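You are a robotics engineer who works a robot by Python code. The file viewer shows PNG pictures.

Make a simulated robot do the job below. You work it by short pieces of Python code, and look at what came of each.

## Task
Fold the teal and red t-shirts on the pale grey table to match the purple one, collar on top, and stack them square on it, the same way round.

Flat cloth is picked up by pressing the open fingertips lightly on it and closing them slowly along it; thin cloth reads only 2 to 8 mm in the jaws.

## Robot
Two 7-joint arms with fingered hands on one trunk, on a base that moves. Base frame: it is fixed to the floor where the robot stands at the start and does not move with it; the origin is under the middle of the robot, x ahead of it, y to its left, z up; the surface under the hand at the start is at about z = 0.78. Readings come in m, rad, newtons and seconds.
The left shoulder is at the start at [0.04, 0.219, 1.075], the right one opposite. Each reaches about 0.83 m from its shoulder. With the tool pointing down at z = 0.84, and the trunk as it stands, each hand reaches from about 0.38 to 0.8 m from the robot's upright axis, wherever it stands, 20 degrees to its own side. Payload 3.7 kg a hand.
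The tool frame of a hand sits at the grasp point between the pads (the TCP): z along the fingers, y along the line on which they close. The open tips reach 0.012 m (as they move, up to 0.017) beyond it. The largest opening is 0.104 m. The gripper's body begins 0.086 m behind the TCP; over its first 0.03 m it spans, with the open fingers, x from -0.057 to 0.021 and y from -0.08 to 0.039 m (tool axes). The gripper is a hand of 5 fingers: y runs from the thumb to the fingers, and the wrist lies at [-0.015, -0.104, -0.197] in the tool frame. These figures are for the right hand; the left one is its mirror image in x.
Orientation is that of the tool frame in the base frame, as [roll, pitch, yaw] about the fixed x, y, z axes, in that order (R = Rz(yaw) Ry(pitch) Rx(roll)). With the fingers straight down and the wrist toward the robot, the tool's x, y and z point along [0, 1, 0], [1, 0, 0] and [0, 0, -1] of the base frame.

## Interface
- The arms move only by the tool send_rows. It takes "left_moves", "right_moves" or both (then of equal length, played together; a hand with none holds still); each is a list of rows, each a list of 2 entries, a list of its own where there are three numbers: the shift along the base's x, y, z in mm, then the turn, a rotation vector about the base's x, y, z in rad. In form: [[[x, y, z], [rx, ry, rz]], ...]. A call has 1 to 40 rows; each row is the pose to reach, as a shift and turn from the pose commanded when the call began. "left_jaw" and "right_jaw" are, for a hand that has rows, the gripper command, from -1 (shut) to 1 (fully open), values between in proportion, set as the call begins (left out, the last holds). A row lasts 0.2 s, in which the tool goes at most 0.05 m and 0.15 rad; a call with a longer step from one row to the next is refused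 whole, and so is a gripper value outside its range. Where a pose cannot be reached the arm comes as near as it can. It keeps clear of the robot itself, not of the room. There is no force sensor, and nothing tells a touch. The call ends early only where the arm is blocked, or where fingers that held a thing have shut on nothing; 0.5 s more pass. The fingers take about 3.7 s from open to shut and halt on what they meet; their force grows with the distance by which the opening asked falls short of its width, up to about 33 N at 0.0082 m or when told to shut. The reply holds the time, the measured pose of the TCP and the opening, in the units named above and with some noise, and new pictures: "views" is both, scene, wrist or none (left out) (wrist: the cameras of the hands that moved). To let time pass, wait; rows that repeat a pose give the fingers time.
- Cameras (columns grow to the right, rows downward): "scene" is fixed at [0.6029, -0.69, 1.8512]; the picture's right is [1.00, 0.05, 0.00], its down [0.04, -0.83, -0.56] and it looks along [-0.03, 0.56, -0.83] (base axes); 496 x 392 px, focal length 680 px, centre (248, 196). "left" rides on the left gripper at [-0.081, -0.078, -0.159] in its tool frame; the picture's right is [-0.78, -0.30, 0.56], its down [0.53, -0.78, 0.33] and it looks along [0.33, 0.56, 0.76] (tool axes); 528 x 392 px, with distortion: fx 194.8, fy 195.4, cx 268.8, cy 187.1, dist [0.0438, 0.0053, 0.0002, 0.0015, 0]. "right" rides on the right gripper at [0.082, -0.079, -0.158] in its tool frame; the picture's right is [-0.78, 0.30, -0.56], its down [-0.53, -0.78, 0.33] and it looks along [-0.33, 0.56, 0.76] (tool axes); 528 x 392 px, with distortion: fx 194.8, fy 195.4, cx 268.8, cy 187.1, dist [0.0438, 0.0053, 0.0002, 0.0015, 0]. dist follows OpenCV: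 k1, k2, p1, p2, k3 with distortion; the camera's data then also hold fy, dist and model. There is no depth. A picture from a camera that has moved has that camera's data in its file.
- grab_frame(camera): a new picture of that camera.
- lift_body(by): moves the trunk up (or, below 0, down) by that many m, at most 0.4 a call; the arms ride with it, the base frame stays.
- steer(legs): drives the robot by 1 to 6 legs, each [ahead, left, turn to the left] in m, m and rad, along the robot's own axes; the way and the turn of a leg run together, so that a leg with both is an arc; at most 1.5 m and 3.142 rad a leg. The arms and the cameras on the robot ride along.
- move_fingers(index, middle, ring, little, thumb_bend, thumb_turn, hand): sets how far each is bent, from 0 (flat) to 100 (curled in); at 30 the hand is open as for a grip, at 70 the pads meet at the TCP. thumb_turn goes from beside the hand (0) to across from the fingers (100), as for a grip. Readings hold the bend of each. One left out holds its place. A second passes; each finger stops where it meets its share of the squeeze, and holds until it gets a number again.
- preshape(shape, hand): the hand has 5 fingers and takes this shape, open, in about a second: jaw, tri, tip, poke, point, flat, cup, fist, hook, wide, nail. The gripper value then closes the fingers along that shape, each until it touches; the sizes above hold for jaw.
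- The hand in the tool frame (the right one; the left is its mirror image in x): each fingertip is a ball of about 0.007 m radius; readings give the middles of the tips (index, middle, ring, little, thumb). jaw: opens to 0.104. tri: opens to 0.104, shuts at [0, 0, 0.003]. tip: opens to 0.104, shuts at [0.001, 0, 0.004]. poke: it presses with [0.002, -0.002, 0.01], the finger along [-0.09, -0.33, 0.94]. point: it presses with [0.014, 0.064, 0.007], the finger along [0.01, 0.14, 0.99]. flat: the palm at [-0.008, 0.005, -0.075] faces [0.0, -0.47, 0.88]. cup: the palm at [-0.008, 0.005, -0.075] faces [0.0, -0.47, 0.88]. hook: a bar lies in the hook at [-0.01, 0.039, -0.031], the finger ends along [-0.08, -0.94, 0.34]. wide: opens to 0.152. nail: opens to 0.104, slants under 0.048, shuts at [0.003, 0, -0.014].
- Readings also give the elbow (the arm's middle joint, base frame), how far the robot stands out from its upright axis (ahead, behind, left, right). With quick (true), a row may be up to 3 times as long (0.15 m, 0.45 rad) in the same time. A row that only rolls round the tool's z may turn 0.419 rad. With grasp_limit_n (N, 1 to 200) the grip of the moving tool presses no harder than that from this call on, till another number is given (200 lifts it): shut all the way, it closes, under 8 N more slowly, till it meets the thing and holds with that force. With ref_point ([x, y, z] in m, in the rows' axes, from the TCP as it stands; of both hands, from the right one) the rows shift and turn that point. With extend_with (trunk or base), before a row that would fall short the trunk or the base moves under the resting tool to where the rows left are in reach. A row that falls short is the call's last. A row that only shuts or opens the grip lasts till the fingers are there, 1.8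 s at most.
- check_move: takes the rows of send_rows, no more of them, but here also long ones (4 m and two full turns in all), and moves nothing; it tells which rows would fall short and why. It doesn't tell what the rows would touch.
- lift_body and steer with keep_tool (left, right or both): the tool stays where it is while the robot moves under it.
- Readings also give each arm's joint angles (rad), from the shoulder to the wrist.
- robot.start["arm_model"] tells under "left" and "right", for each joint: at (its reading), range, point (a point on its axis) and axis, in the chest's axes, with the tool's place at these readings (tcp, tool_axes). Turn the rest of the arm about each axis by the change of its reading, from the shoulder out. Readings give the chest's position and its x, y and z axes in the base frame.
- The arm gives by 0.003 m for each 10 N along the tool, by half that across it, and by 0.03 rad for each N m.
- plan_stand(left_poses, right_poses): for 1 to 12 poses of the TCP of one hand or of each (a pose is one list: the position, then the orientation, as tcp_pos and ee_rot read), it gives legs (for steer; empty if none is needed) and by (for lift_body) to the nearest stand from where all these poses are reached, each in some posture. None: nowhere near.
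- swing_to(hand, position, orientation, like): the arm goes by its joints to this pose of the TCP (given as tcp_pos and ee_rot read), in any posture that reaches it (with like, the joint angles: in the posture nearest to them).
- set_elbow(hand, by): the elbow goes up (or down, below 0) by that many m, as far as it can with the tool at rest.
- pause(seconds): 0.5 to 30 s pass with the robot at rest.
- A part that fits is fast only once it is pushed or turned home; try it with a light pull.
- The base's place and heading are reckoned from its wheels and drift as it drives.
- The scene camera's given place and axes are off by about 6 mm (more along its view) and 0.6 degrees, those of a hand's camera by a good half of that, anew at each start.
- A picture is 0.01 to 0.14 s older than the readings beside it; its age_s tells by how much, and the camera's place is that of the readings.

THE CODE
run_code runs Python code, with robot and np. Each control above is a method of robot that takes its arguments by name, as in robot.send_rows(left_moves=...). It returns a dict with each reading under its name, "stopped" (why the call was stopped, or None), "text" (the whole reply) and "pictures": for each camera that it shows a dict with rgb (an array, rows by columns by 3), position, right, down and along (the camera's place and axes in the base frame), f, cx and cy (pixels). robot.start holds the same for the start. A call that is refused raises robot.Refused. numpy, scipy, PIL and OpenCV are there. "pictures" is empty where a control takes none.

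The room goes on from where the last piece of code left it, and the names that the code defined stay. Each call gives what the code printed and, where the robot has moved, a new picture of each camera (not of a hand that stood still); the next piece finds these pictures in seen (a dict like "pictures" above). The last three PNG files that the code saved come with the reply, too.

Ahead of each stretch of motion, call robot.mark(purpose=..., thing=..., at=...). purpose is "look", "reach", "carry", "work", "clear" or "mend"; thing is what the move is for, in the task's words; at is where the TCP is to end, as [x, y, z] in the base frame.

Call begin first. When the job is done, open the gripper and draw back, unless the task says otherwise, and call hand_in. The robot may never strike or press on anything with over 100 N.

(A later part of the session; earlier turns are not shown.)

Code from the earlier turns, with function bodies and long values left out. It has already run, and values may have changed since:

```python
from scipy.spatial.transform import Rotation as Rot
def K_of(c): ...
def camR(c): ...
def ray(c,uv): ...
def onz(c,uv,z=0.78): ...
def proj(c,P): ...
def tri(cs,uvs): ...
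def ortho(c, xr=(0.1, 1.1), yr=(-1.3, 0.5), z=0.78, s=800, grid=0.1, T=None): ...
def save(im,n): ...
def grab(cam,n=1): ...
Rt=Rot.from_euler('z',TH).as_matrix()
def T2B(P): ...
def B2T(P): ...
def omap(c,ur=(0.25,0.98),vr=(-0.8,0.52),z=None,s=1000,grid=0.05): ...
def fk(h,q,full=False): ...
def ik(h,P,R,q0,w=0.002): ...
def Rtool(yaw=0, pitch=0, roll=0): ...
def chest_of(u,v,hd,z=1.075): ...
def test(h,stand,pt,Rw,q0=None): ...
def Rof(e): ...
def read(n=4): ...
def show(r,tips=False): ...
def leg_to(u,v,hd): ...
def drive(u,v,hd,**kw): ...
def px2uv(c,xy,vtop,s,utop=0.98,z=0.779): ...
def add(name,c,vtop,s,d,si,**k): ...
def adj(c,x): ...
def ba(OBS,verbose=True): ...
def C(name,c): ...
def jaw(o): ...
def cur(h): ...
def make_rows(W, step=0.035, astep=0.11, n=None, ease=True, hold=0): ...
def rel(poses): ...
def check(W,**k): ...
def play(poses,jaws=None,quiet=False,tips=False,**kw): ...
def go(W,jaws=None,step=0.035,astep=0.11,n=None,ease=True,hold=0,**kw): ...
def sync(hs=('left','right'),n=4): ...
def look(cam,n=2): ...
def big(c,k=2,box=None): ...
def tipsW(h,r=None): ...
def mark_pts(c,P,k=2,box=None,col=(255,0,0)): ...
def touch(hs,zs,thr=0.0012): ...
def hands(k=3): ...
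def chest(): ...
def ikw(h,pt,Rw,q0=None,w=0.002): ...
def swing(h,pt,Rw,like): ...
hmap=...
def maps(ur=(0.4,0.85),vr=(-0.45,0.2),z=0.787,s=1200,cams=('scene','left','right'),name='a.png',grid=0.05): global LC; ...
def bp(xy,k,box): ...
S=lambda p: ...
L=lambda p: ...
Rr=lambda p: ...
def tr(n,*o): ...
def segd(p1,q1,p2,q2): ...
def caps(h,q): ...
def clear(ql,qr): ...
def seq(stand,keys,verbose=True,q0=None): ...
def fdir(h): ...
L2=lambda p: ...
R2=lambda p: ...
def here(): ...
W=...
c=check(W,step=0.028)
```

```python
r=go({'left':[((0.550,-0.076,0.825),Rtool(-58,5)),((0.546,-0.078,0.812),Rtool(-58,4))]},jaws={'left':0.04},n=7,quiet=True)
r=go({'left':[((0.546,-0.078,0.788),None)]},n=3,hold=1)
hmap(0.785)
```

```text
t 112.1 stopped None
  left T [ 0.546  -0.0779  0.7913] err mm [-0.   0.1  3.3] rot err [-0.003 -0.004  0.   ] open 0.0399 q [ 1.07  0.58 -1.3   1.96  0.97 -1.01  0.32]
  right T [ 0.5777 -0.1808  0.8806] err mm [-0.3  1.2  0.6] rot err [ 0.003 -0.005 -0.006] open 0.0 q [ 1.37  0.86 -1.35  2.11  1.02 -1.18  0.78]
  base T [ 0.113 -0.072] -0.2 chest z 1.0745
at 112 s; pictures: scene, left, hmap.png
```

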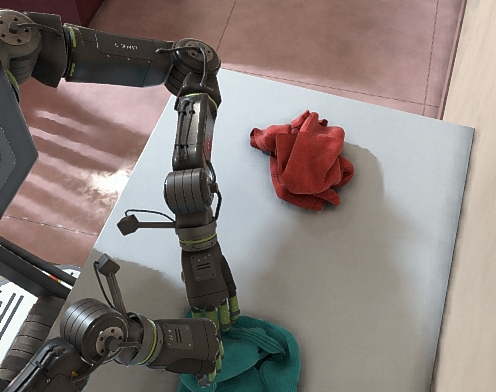

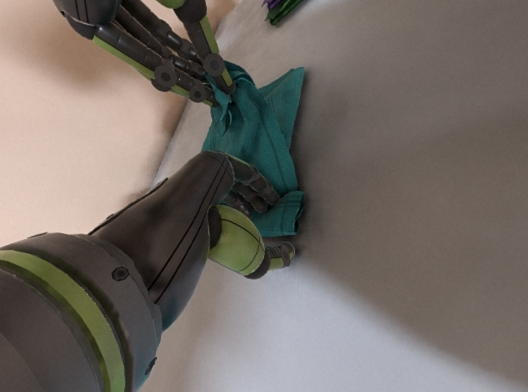

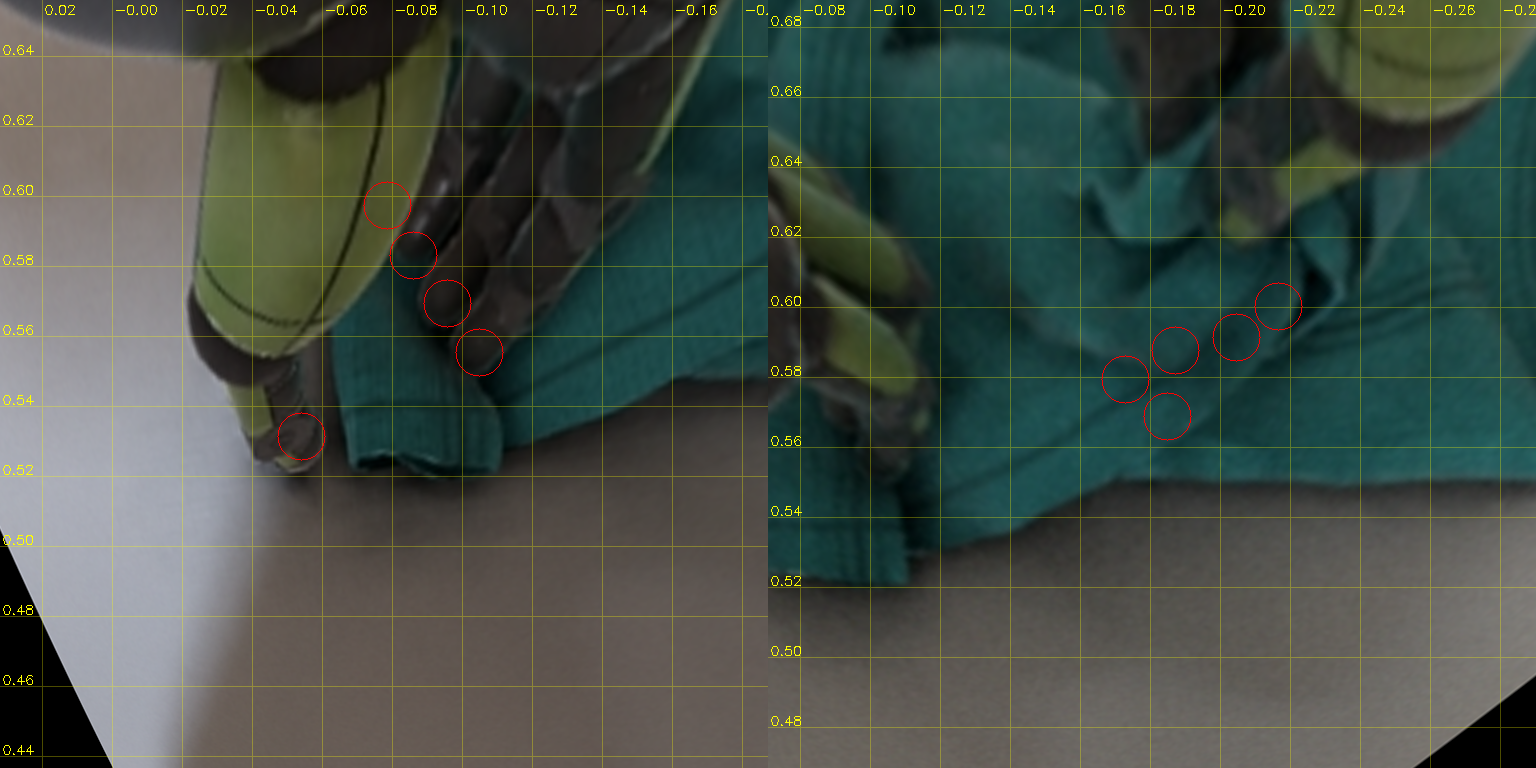

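```python
r=go({'left':[(cur('left')+0.015*fdir('left')+[0,0,0.0005],Rtool(-58,3))]},jaws={'left':0},n=7,ease=False,hold=2,tips=True)
hands(); import shutil; shutil.copy('hands.png','h0.png')
r=go({'left':[((0.556,-0.088,0.81),None),((0.570,-0.078,0.835),Rtool(-62,3))]},step=0.018)
hands()
```

```text
t 114.4 stopped None
  left T [ 0.5549 -0.0911  0.7914] err mm [ 1.  -0.4  2.9] rot err [-0.007 -0.004  0.   ] open 0.0 q [ 1.09  0.53 -1.3   1.9   0.98 -1.03  0.31]
     bend [69.0, 71.0, 72.0, 72.0, 70.0, 100.0] tips [[-0.0059, 0.0038, 0.0051], [0.0105, 0.0041, 0.004], [0.027, -0.0001, 0.0004], [0.0432, 0.0022, -0.0112], [-0.0005, -0.009, 0.0041]]
  right T [ 0.5781 -0.1807  0.8803] err mm [0.1 1.3 0.3] rot err [ 0.003 -0.005 -0.006] open 0.0 q [ 1.37  0.86 -1.35  2.11  1.02 -1.18  0.78]
     bend [69.0, 69.0, 71.0, 72.0, 70.0, 100.0] tips [[0.0059, 0.005, 0.0045], [-0.0104, 0.005, 0.0055], [-0.0275, 0.0, 0.0015], [-0.0424, 0.0024, -0.0119], [0.001, -0.0101, 0.0028]]
  base T [ 0.113 -0.072] -0.1 chest z 1.0744
t 116.2 stopped None
  left T [ 0.5703 -0.0782  0.8351] err mm [ 0.3 -0.2  0.1] rot err [-0.005  0.002  0.   ] open 0.0 q [ 1.2   0.55 -1.26  1.86  1.18 -1.06  0.17]
  right T [ 0.5783 -0.1808  0.8803] err mm [0.3 1.2 0.3] rot err [ 0.004 -0.004 -0.004] open 0.0 q [ 1.37  0.86 -1.35  2.12  1.02 -1.18  0.78]
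  base T [ 0.113 -0.072] -0.2 chest z 1.0745
at 117 s; pictures: scene, left, h0.png, hands.png
```

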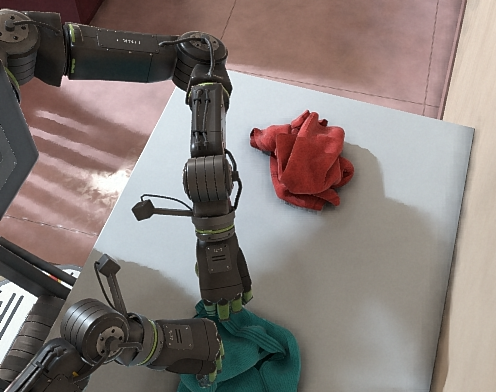

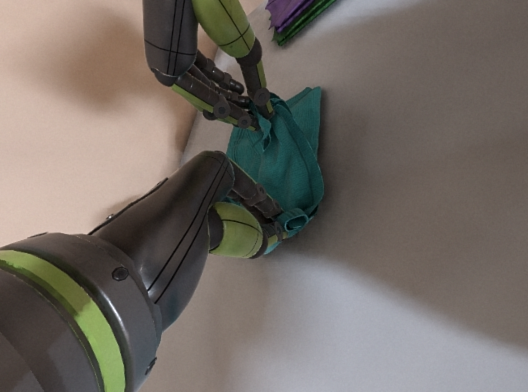

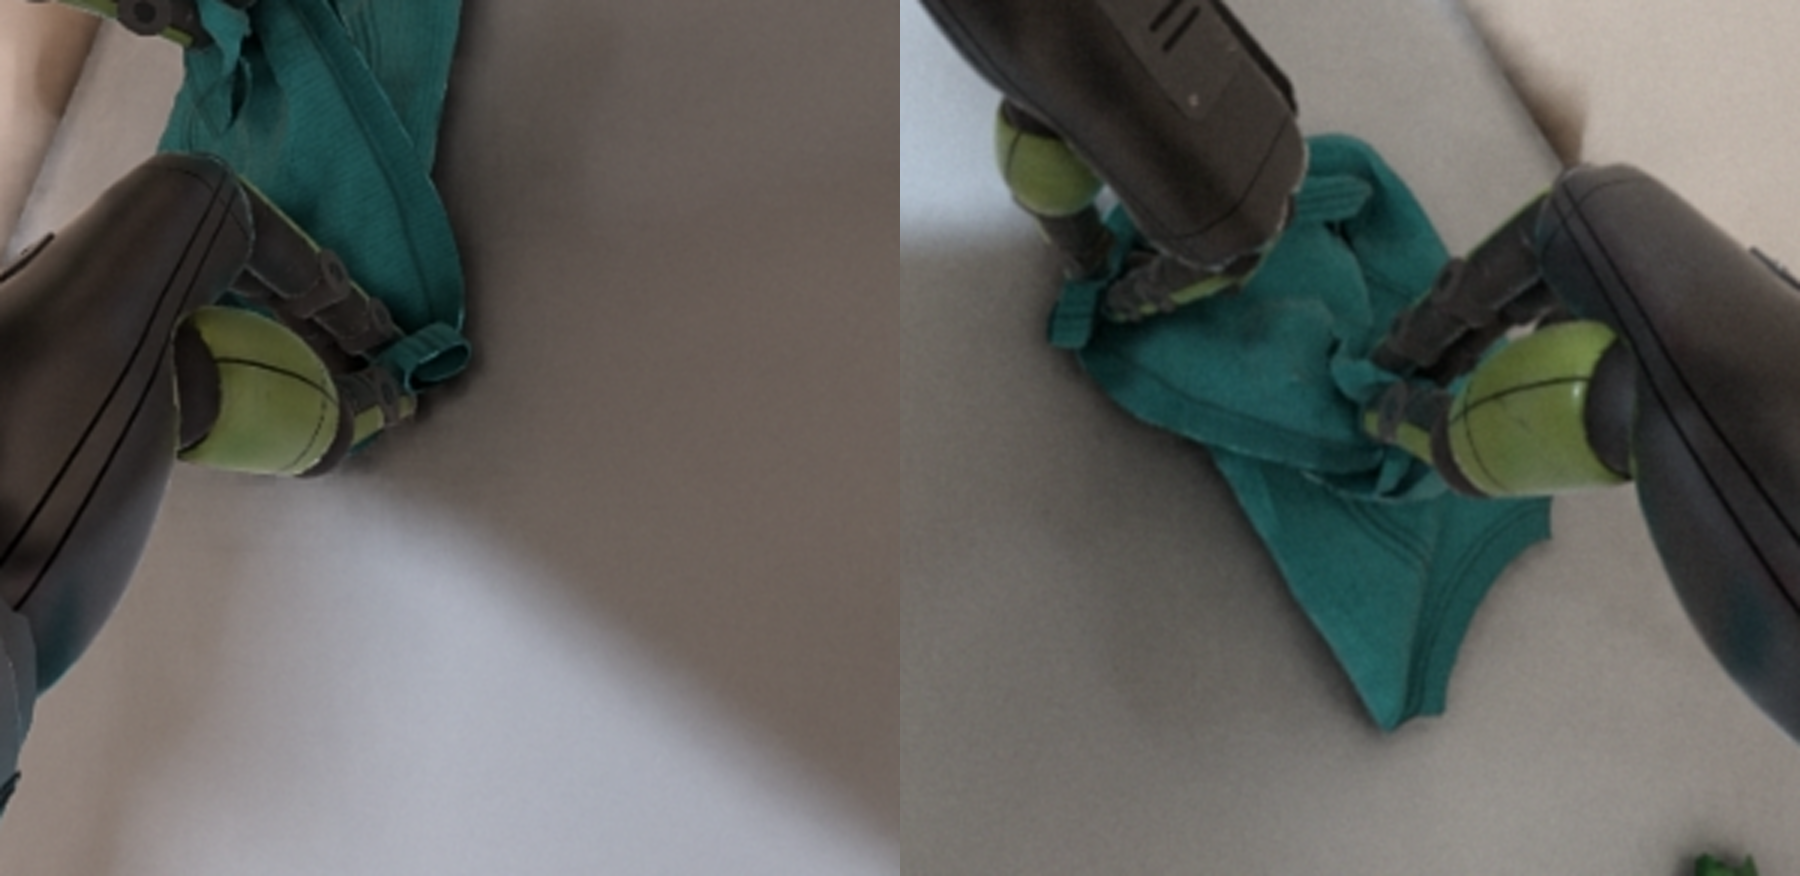

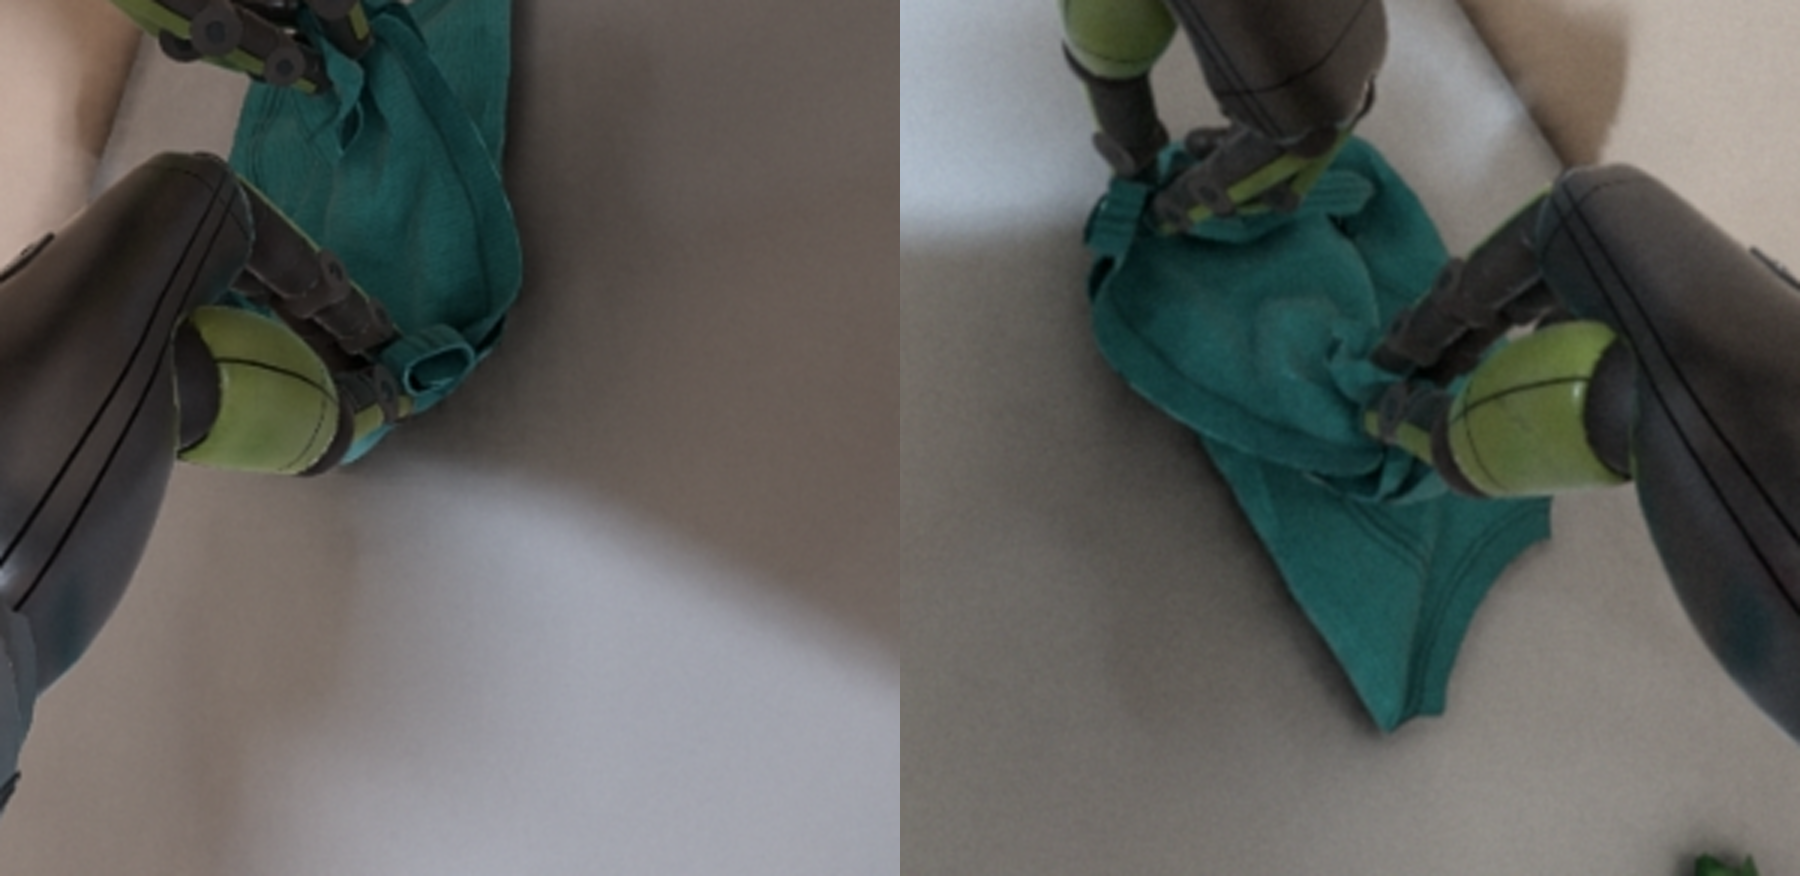

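```python
W={'left':[((0.64,-0.045,0.885),Rtool(-80,3)),((0.712,-0.01,0.938),Rtool(-98,3))],'right':[((0.575,-0.125,0.915),Rtool(35,3)),((0.570,-0.005,0.94),Rtool(35,3))]}
print(seq(here(),[[((0.64,-0.045,0.885),(-80,3)),((0.575,-0.125,0.915),(35,3))],[((0.68,-0.025,0.91),(-90,3)),((0.572,-0.065,0.93),(35,3))],[((0.712,-0.01,0.938),(-98,3)),((0.57,-0.005,0.94),(35,3))]]))
c=check(W,step=0.025)
if 'every row' in c['text']:
    r=go(W,step=0.025)
    hands(); save(big(grab('scene',2),4,(130,170,380,392)),'a.png')
```

```text
l e=0 q=[ 1.3  0.5 -1.1  1.4  1.6 -1.3 -0.5] el=[0.43 0.27 1.  ] r e=0 q=[ 1.5  0.7 -1.3  2.   1.1 -1.2  0.8] el=[ 0.4  -0.48  1.05] clr=27 fing-fing
 l e=0 q=[ 1.4  0.3 -1.   1.1  1.7 -1.4 -0.9] el=[0.45 0.24 1.02] r e=0 q=[ 1.5  0.5 -1.3  2.   1.1 -1.3  0.9] el=[ 0.44 -0.43  1.06] clr=34 palm-fing
 l e=0 q=[ 1.5  0.2 -1.   0.6  1.8 -1.6 -1.3] el=[0.47 0.18 1.07] r e=0 q=[ 1.5  0.3 -1.4  1.9  1.  -1.4  0.9] el=[ 0.46 -0.37  1.07] clr=56 palm-fing
(np.float64(6.729102494662538e-05), np.float64(0.027222437028930777))
11 rows: every row is in reach
left fingertips at the last pose, as now bent (base frame): [[0.678, -0.196, 0.933], [0.693, -0.202, 0.934], [0.71, -0.204, 0.938], [0.724, -0.212, 0.95], [0.689, -0.186, 0.933]]
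right fingertips at the last pose, as now bent (base frame): [[0.552, -0.144, 0.935], [0.558, -0.16, 0.934], [0.559, -0.178, 0.939], [0.565, -0.192, 0.952], [0.54, -0.154, 0.936]]
t 123.8 stopped None
  left T [ 0.7125 -0.0094  0.9378] err mm [ 0.5  0.6 -0.2] rot err [-0.002  0.002 -0.002] open 0.0 q [ 1.53  0.18 -1.07  0.6   1.82 -1.61 -1.25]
  right T [ 0.5703 -0.0046  0.9404] err mm [0.3 0.4 0.4] rot err [ 0.003 -0.002  0.   ] open 0.0 q [ 1.54  0.31 -1.34  1.87  1.04 -1.37  0.95]
  base T [ 0.113 -0.072] -0.2 chest z 1.0739
at 124 s; pictures: scene, right, left, hands.png, a.png
```

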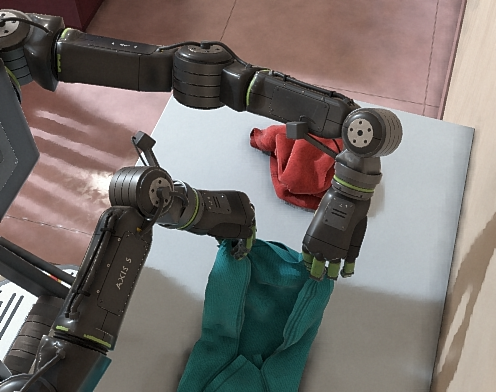

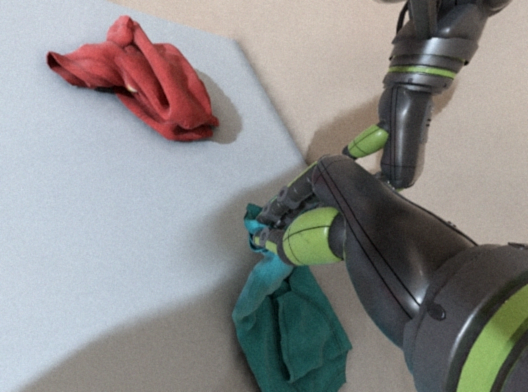

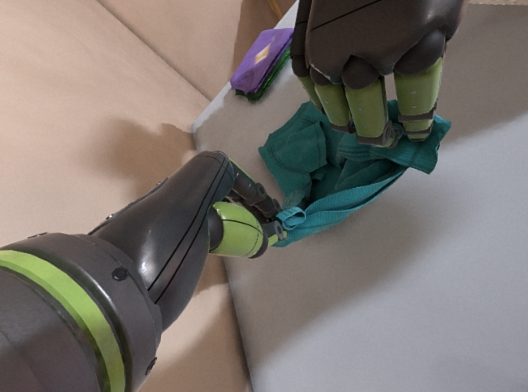

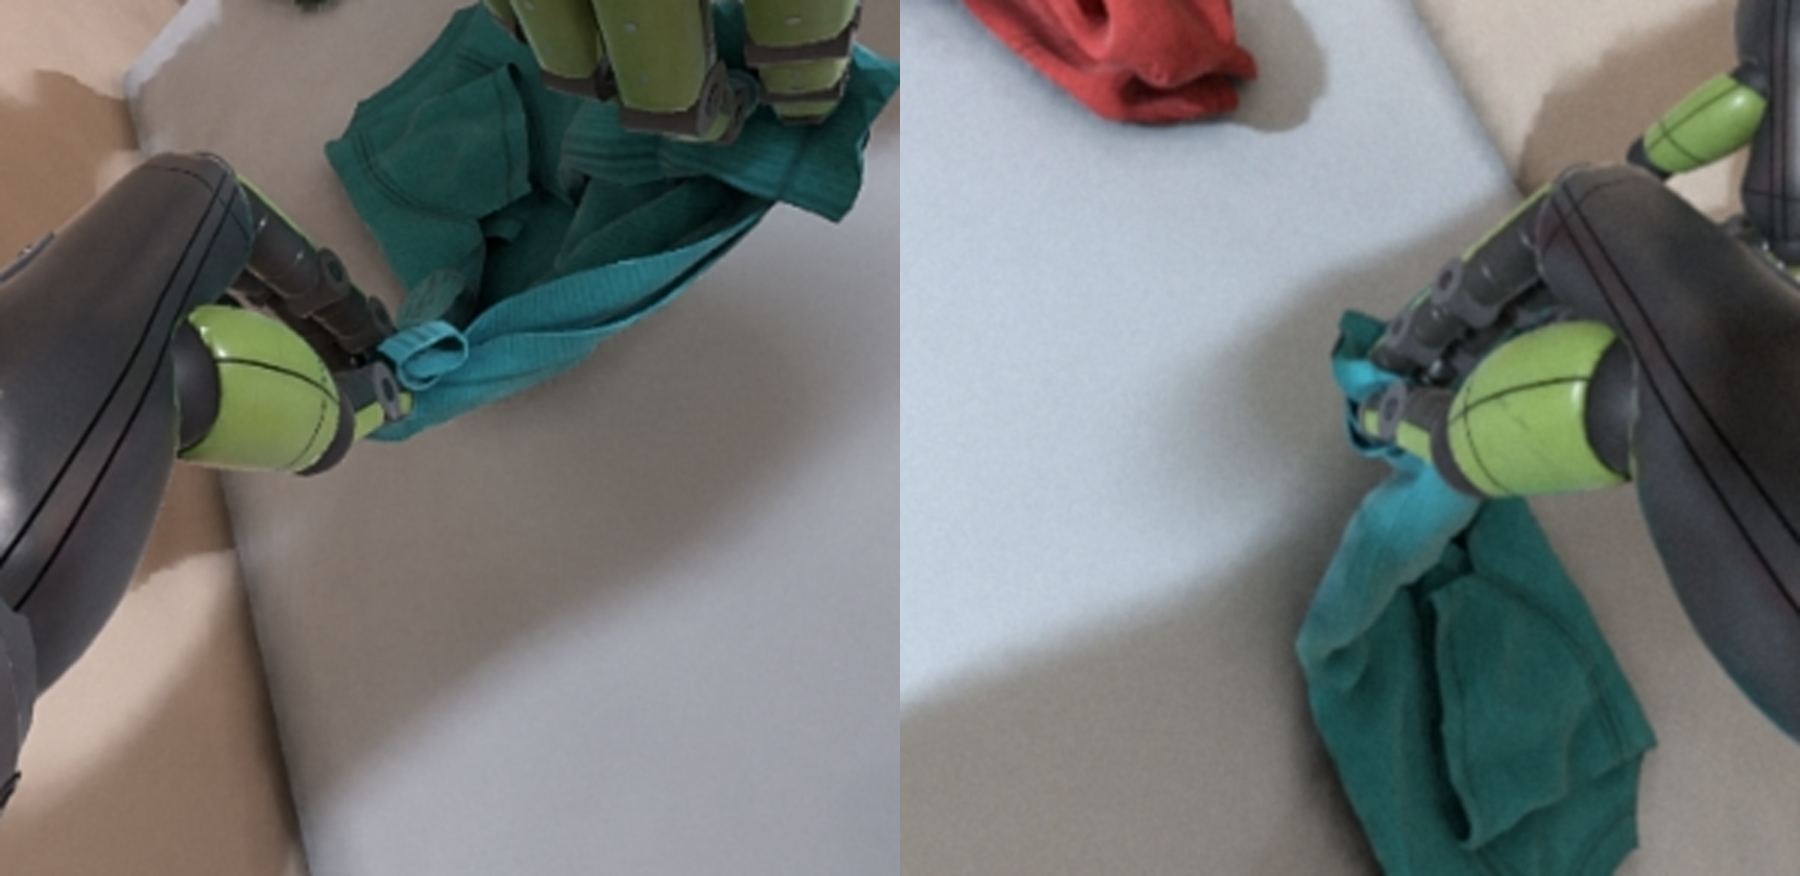

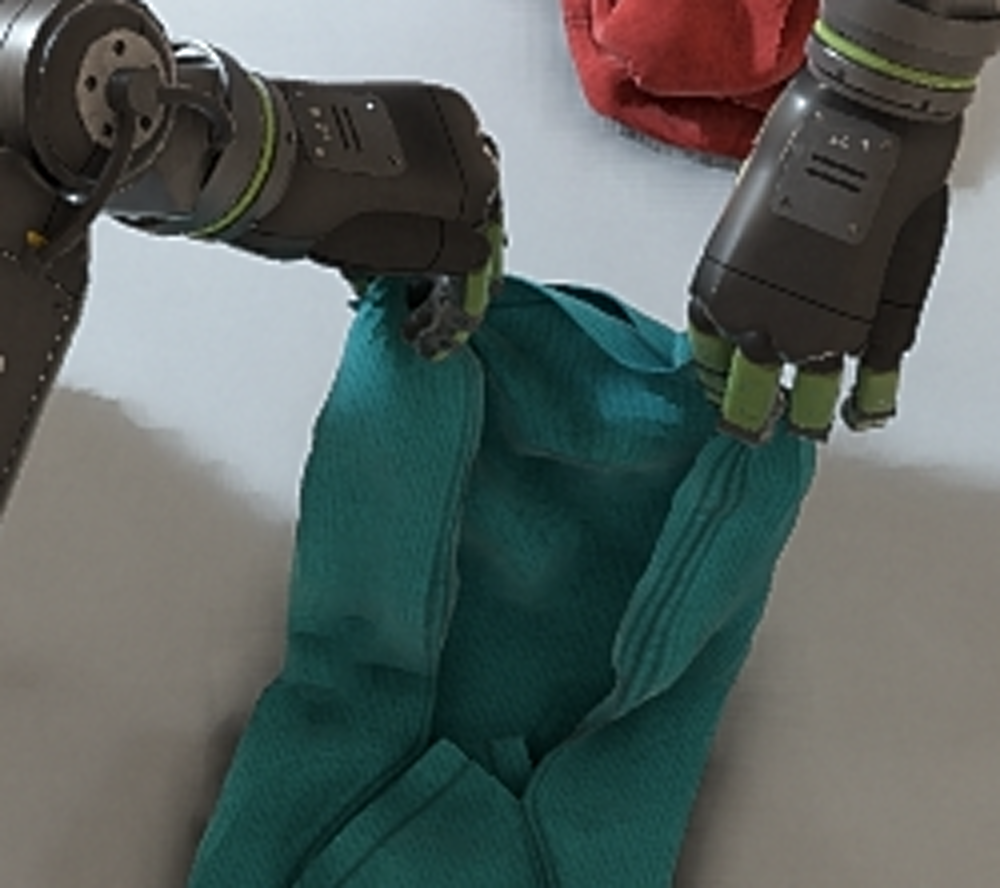

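```python
maps(vr=(-0.42,0.02),ur=(0.48,0.8),s=1900,cams=('left','right'),z=0.785,grid=0.02)
```

```text
at 124 s; pictures: a.png
```

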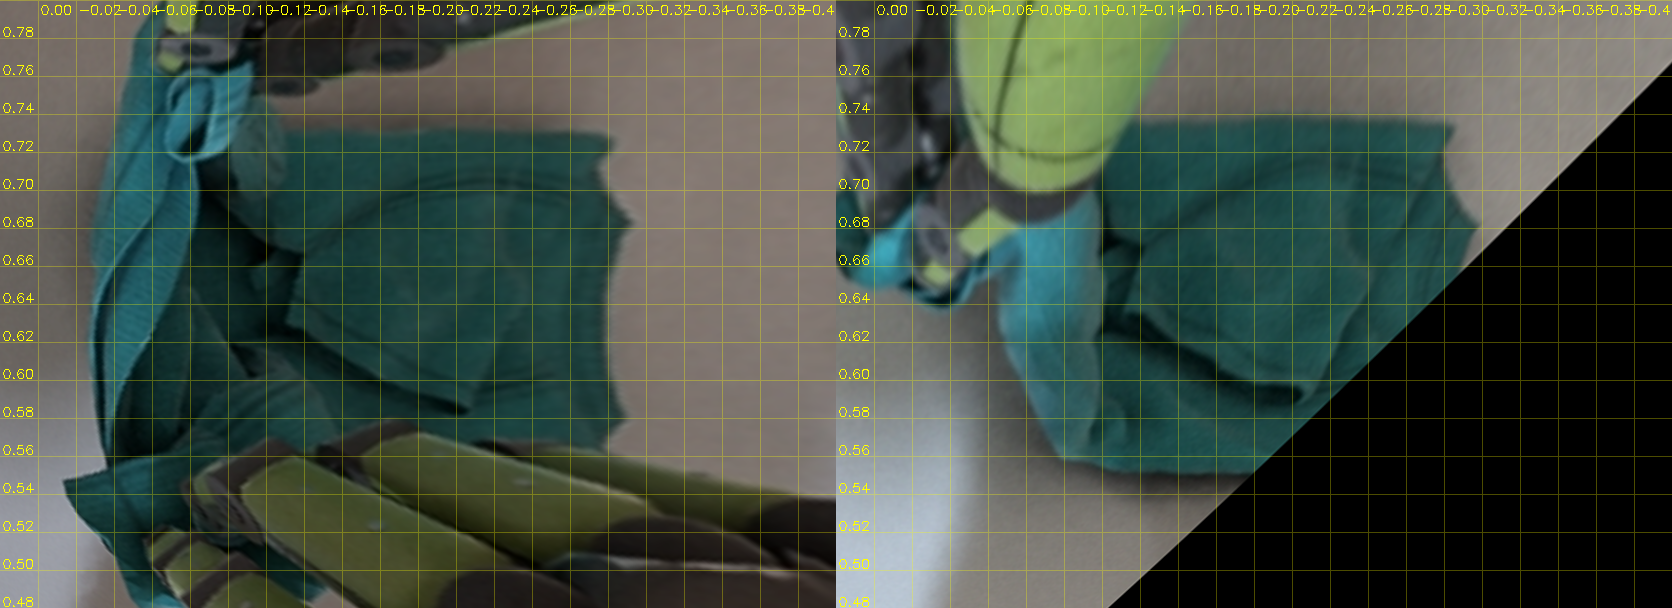

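```python
def Rx(deg,R): return Rt@Rot.from_euler('x',deg,degrees=True).as_matrix()@Rt.T@R
robot.mark(purpose='work',thing='teal t-shirt: fold hem onto shoulders',at=T2B([0.565,-0.24,0.835]).tolist())
r=drive(0.115,-0.16,-5.5)
W={'left':[((0.720,-0.205,0.895),Rtool(-97,3)),((0.720,-0.238,0.838),Rtool(-94,3))],'right':[((0.563,-0.205,0.895),Rx(18,Rtool(22,3))),((0.562,-0.24,0.838),Rx(40,Rtool(15,3)))]}
c=check(W,step=0.022)
if 'every row' in c['text']:
    r=go(W,step=0.022)
hands(); maps(vr=(-0.38,0.0),ur=(0.48,0.8),s=1900,z=0.795,grid=0.02)
```

```text
t 125.5 stopped None
  left T [ 0.7177 -0.1566  0.9376] err mm [0. 0. 0.] rot err [0. 0. 0.] open 0.0 q [ 1.53  0.18 -1.07  0.61  1.82 -1.61 -1.25]
  right T [ 0.5764 -0.1381  0.94  ] err mm [0. 0. 0.] rot err [0. 0. 0.] open 0.0 q [ 1.54  0.31 -1.34  1.87  1.04 -1.37  0.95]
  base T [ 0.113 -0.162] -5.4 chest z 1.0738
10 rows: every row is in reach
left fingertips at the last pose, as now bent (base frame): [[0.627, -0.419, 0.833], [0.642, -0.423, 0.834], [0.659, -0.425, 0.838], [0.674, -0.431, 0.85], [0.636, -0.407, 0.834]]
right fingertips at the last pose, as now bent (base frame): [[0.487, -0.369, 0.839], [0.488, -0.382, 0.828], [0.483, -0.398, 0.82], [0.483, -0.418, 0.821], [0.472, -0.372, 0.834]]
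t 128.8 stopped None
  left T [ 0.7196 -0.2383  0.8382] err mm [-0.4 -0.3  0.2] rot err [ 0.002 -0.    -0.003] open 0.0 q [ 1.37  0.04 -1.1   0.58  1.7  -1.32 -1.13]
  right T [ 0.5623 -0.2392  0.8378] err mm [ 0.3  0.8 -0.2] rot err [ 0. -0.  0.] open 0.0 q [ 0.92  0.89 -1.2   2.09  0.78 -0.6   1.21]
  base T [ 0.113 -0.162] -5.4 chest z 1.0734
at 129 s; pictures: scene, right, left, hands.png, a.png
```

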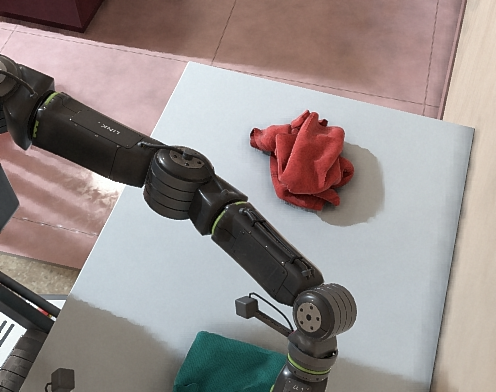

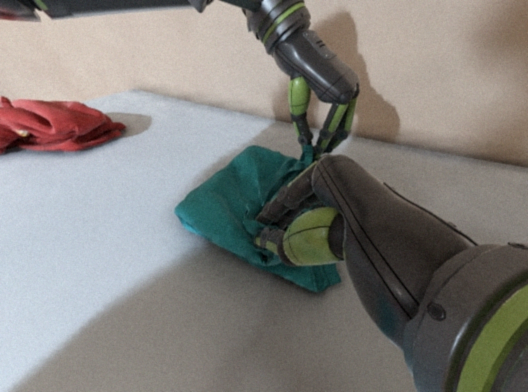

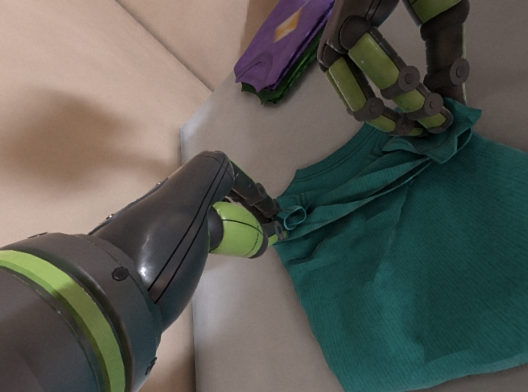

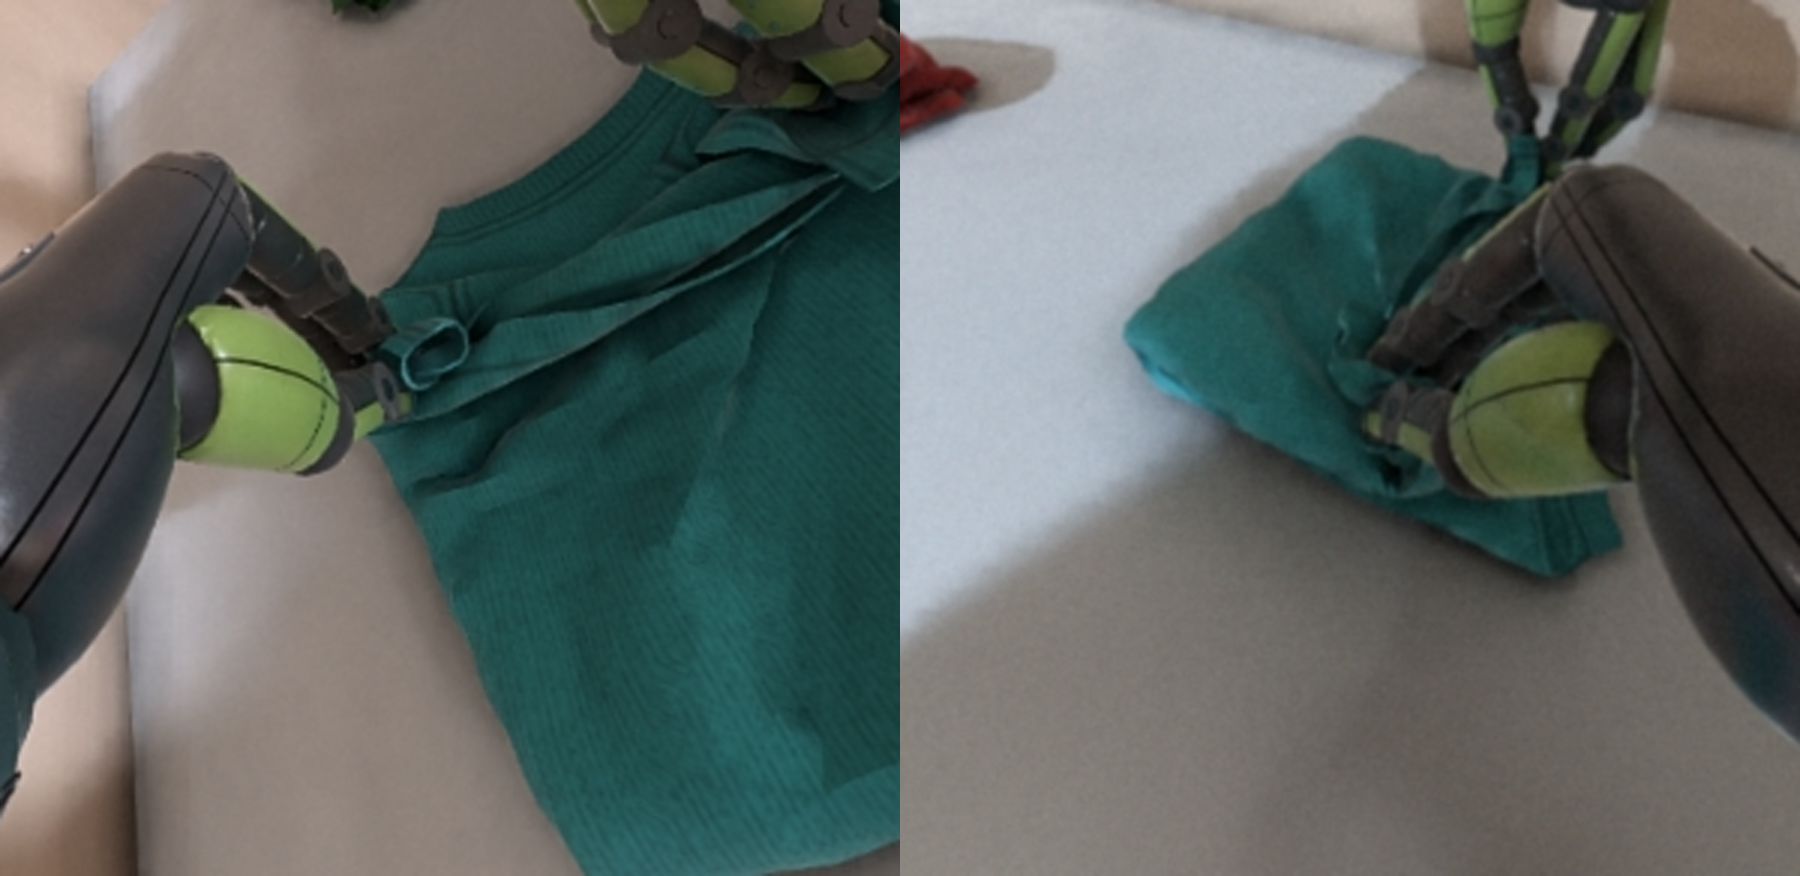

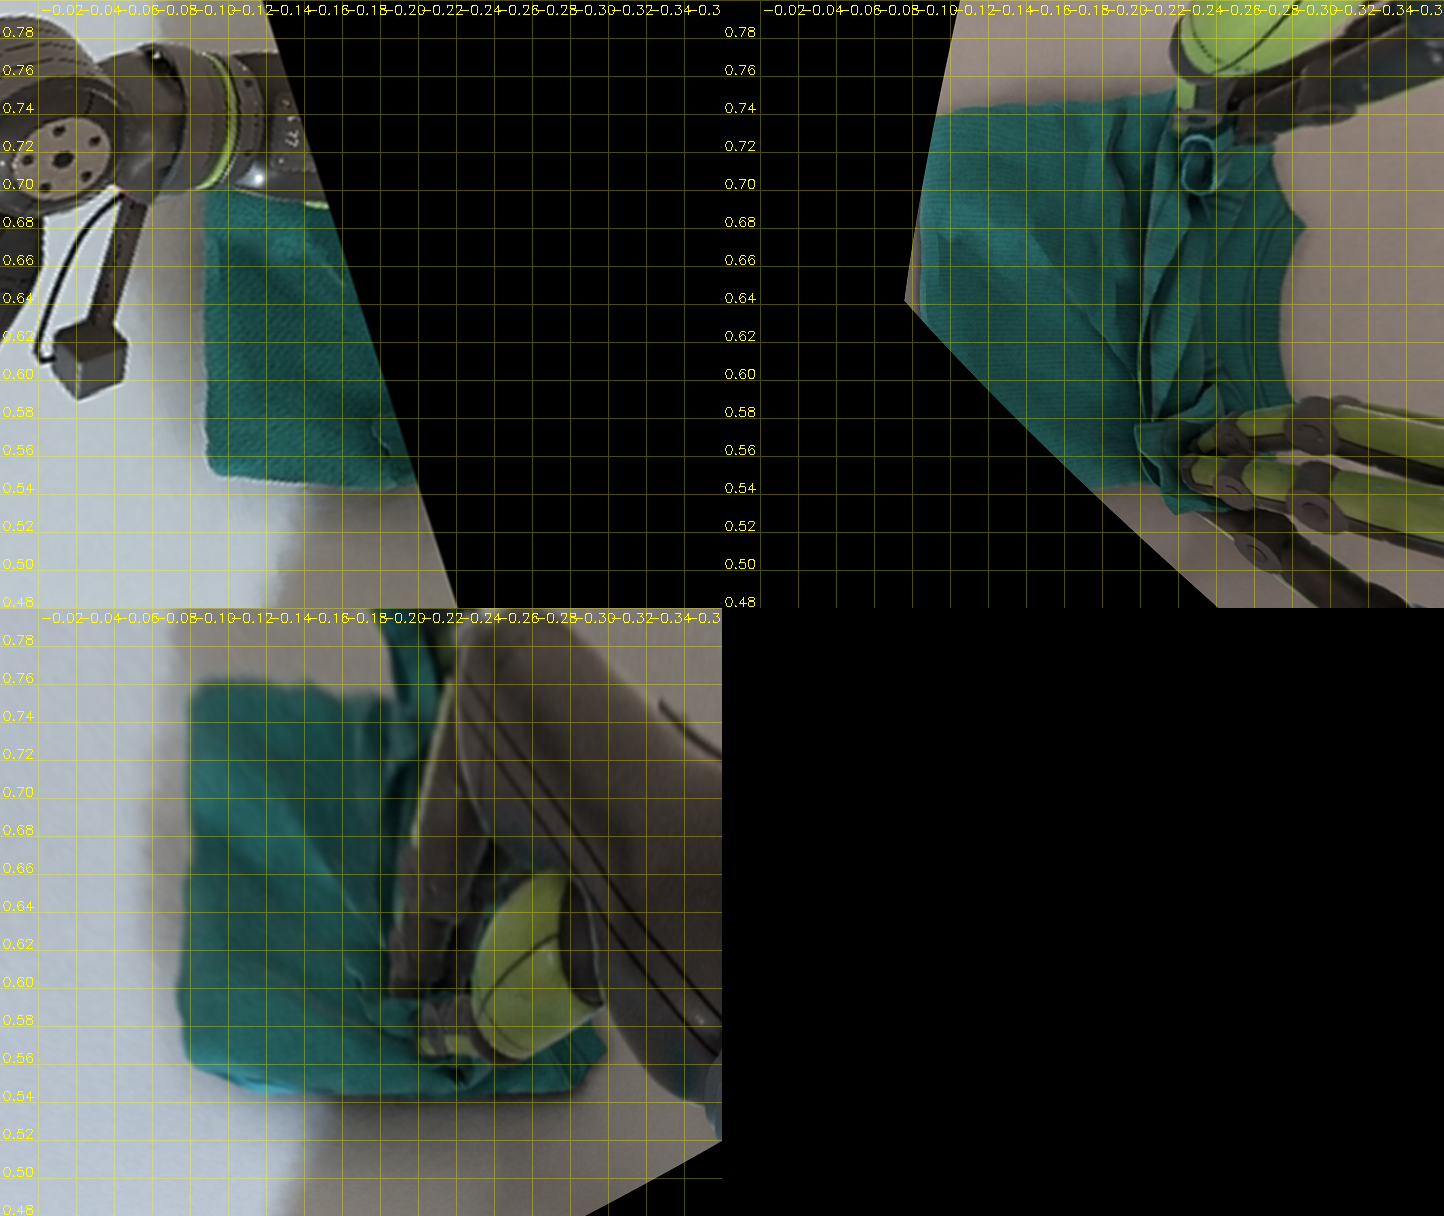

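```python
r=go({'left':[((0.718,-0.246,0.834),None)],'right':[((0.564,-0.248,0.836),None)]},n=1,quiet=True)
r=go({'left':[((0.716,-0.256,0.832),Rtool(-90,10))],'right':[((0.568,-0.252,0.842),None)]},jaws={'left':0.04,'right':0.036},n=7,ease=False)
hands(); maps(vr=(-0.38,-0.05),ur=(0.5,0.8),s=2400,z=0.805,grid=0.02,cams=('left','right'))
```

```text
t 131.4 stopped None
  left T [ 0.7165 -0.2561  0.8329] err mm [ 0.5 -0.1  0.9] rot err [ 0.003  0.003 -0.004] open 0.0406 q [ 1.29  0.09 -1.05  0.71  1.71 -1.21 -1.06]
  right T [ 0.5685 -0.2512  0.8421] err mm [0.5 0.8 0.1] rot err [ 0. -0.  0.] open 0.037 q [ 0.95  0.92 -1.21  2.07  0.85 -0.57  1.16]
  base T [ 0.113 -0.162] -5.4 chest z 1.0734
at 132 s; pictures: scene, right, left, hands.png, a.png
```

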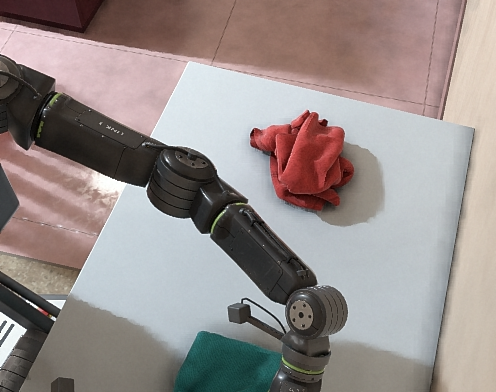

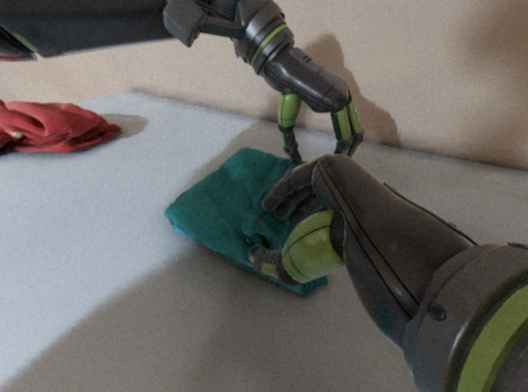

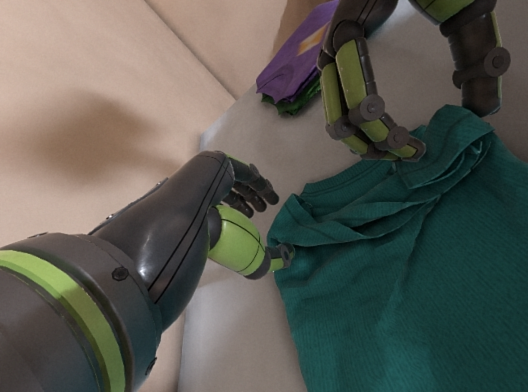

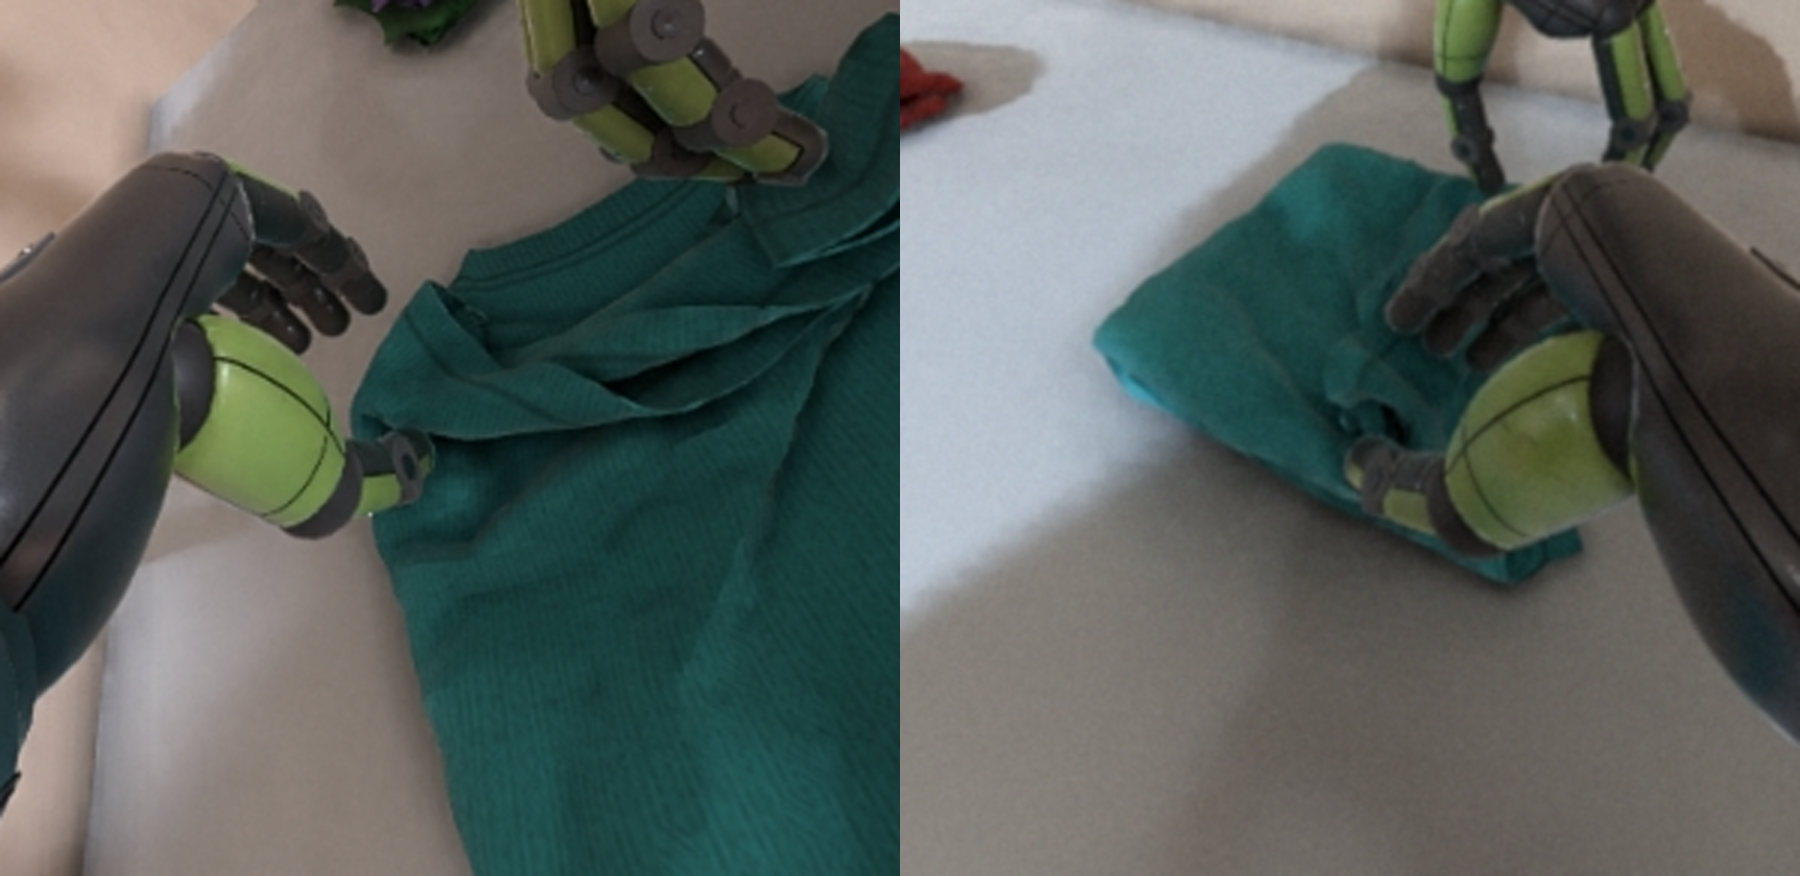

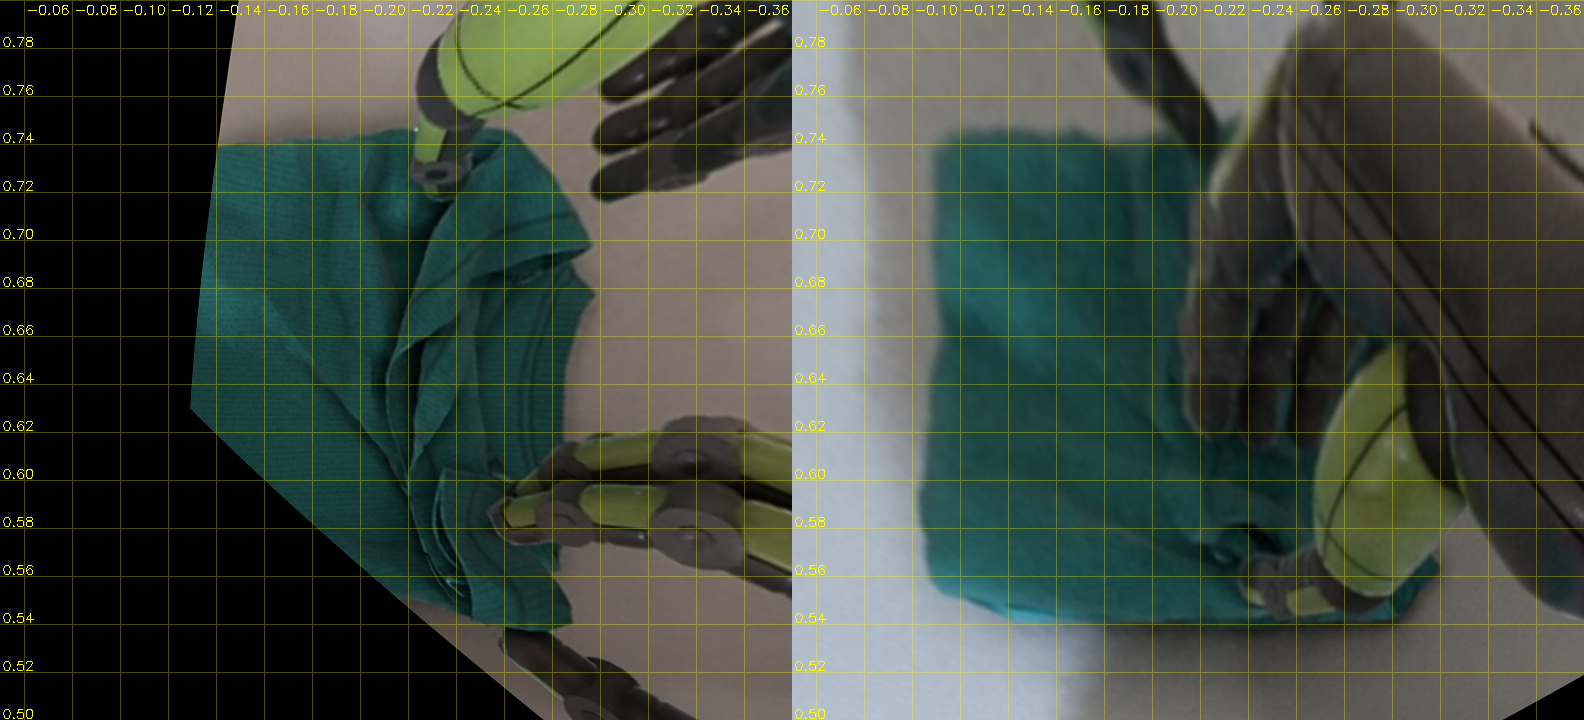

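```python
keys=[[((0.70,-0.232,0.84),(-90,12)),((0.57,-0.235,0.86),(55,0))],
      [((0.697,-0.225,0.82),(-88,12)),((0.570,-0.215,0.85),(70,-12))],
      [((0.697,-0.245,0.819),(-88,12)),((0.570,-0.215,0.822),(70,-15))],
      [((0.697,-0.335,0.819),(-80,14)),((0.570,-0.33,0.822),(70,-15))]]
print(seq(here(),keys))
W={'left':[(k[0][0],Rtool(*k[0][1])) for k in keys],'right':[(k[1][0],Rtool(*k[1][1])) for k in keys]}
c=check(W,step=0.02)
```

```text
l e=0 q=[ 1.2  0.2 -1.   0.9  1.7 -1.2 -1. ] el=[0.47 0.08 0.98] r e=0 q=[ 1.3  0.6 -1.3  1.9  1.3 -1.1  0.2] el=[ 0.37 -0.58  1.02] clr=41 palm-fing
 l e=0 q=[ 1.2  0.3 -1.   1.   1.7 -1.1 -1. ] el=[0.47 0.09 0.97] r e=0 q=[ 1.4  0.4 -1.4  1.6  1.5 -1.3 -0.1] el=[ 0.41 -0.53  1.03] clr=33 palm-fing
 l e=0 q=[ 1.2  0.2 -1.   0.9  1.7 -1.1 -1. ] el=[0.47 0.07 0.97] r e=0 q=[ 1.4  0.4 -1.4  1.6  1.4 -1.3 -0.1] el=[ 0.41 -0.52  1.02] clr=23 cam-palm
 l e=0 q=[ 1.2  0.  -1.1  0.8  1.6 -0.9 -0.8] el=[0.47 0.01 0.97] r e=0 q=[ 1.3  0.7 -1.4  1.7  1.5 -1.3 -0.4] el=[ 0.36 -0.59  1.02] clr=27 palm-palm
(np.float64(5.5088305959059064e-05), np.float64(0.02305335907209817))
25 rows: every row is in reach
left fingertips at the last pose, as now bent (base frame): [[0.578, -0.53, 0.822], [0.595, -0.532, 0.822], [0.611, -0.532, 0.826], [0.627, -0.534, 0.838], [0.589, -0.477, 0.809]]
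right fingertips at the last pose, as now bent (base frame): [[0.474, -0.443, 0.812], [0.488, -0.453, 0.812], [0.503, -0.461, 0.815], [0.517, -0.466, 0.827], [0.451, -0.487, 0.826]]
at 132 s; pictures: scene
```

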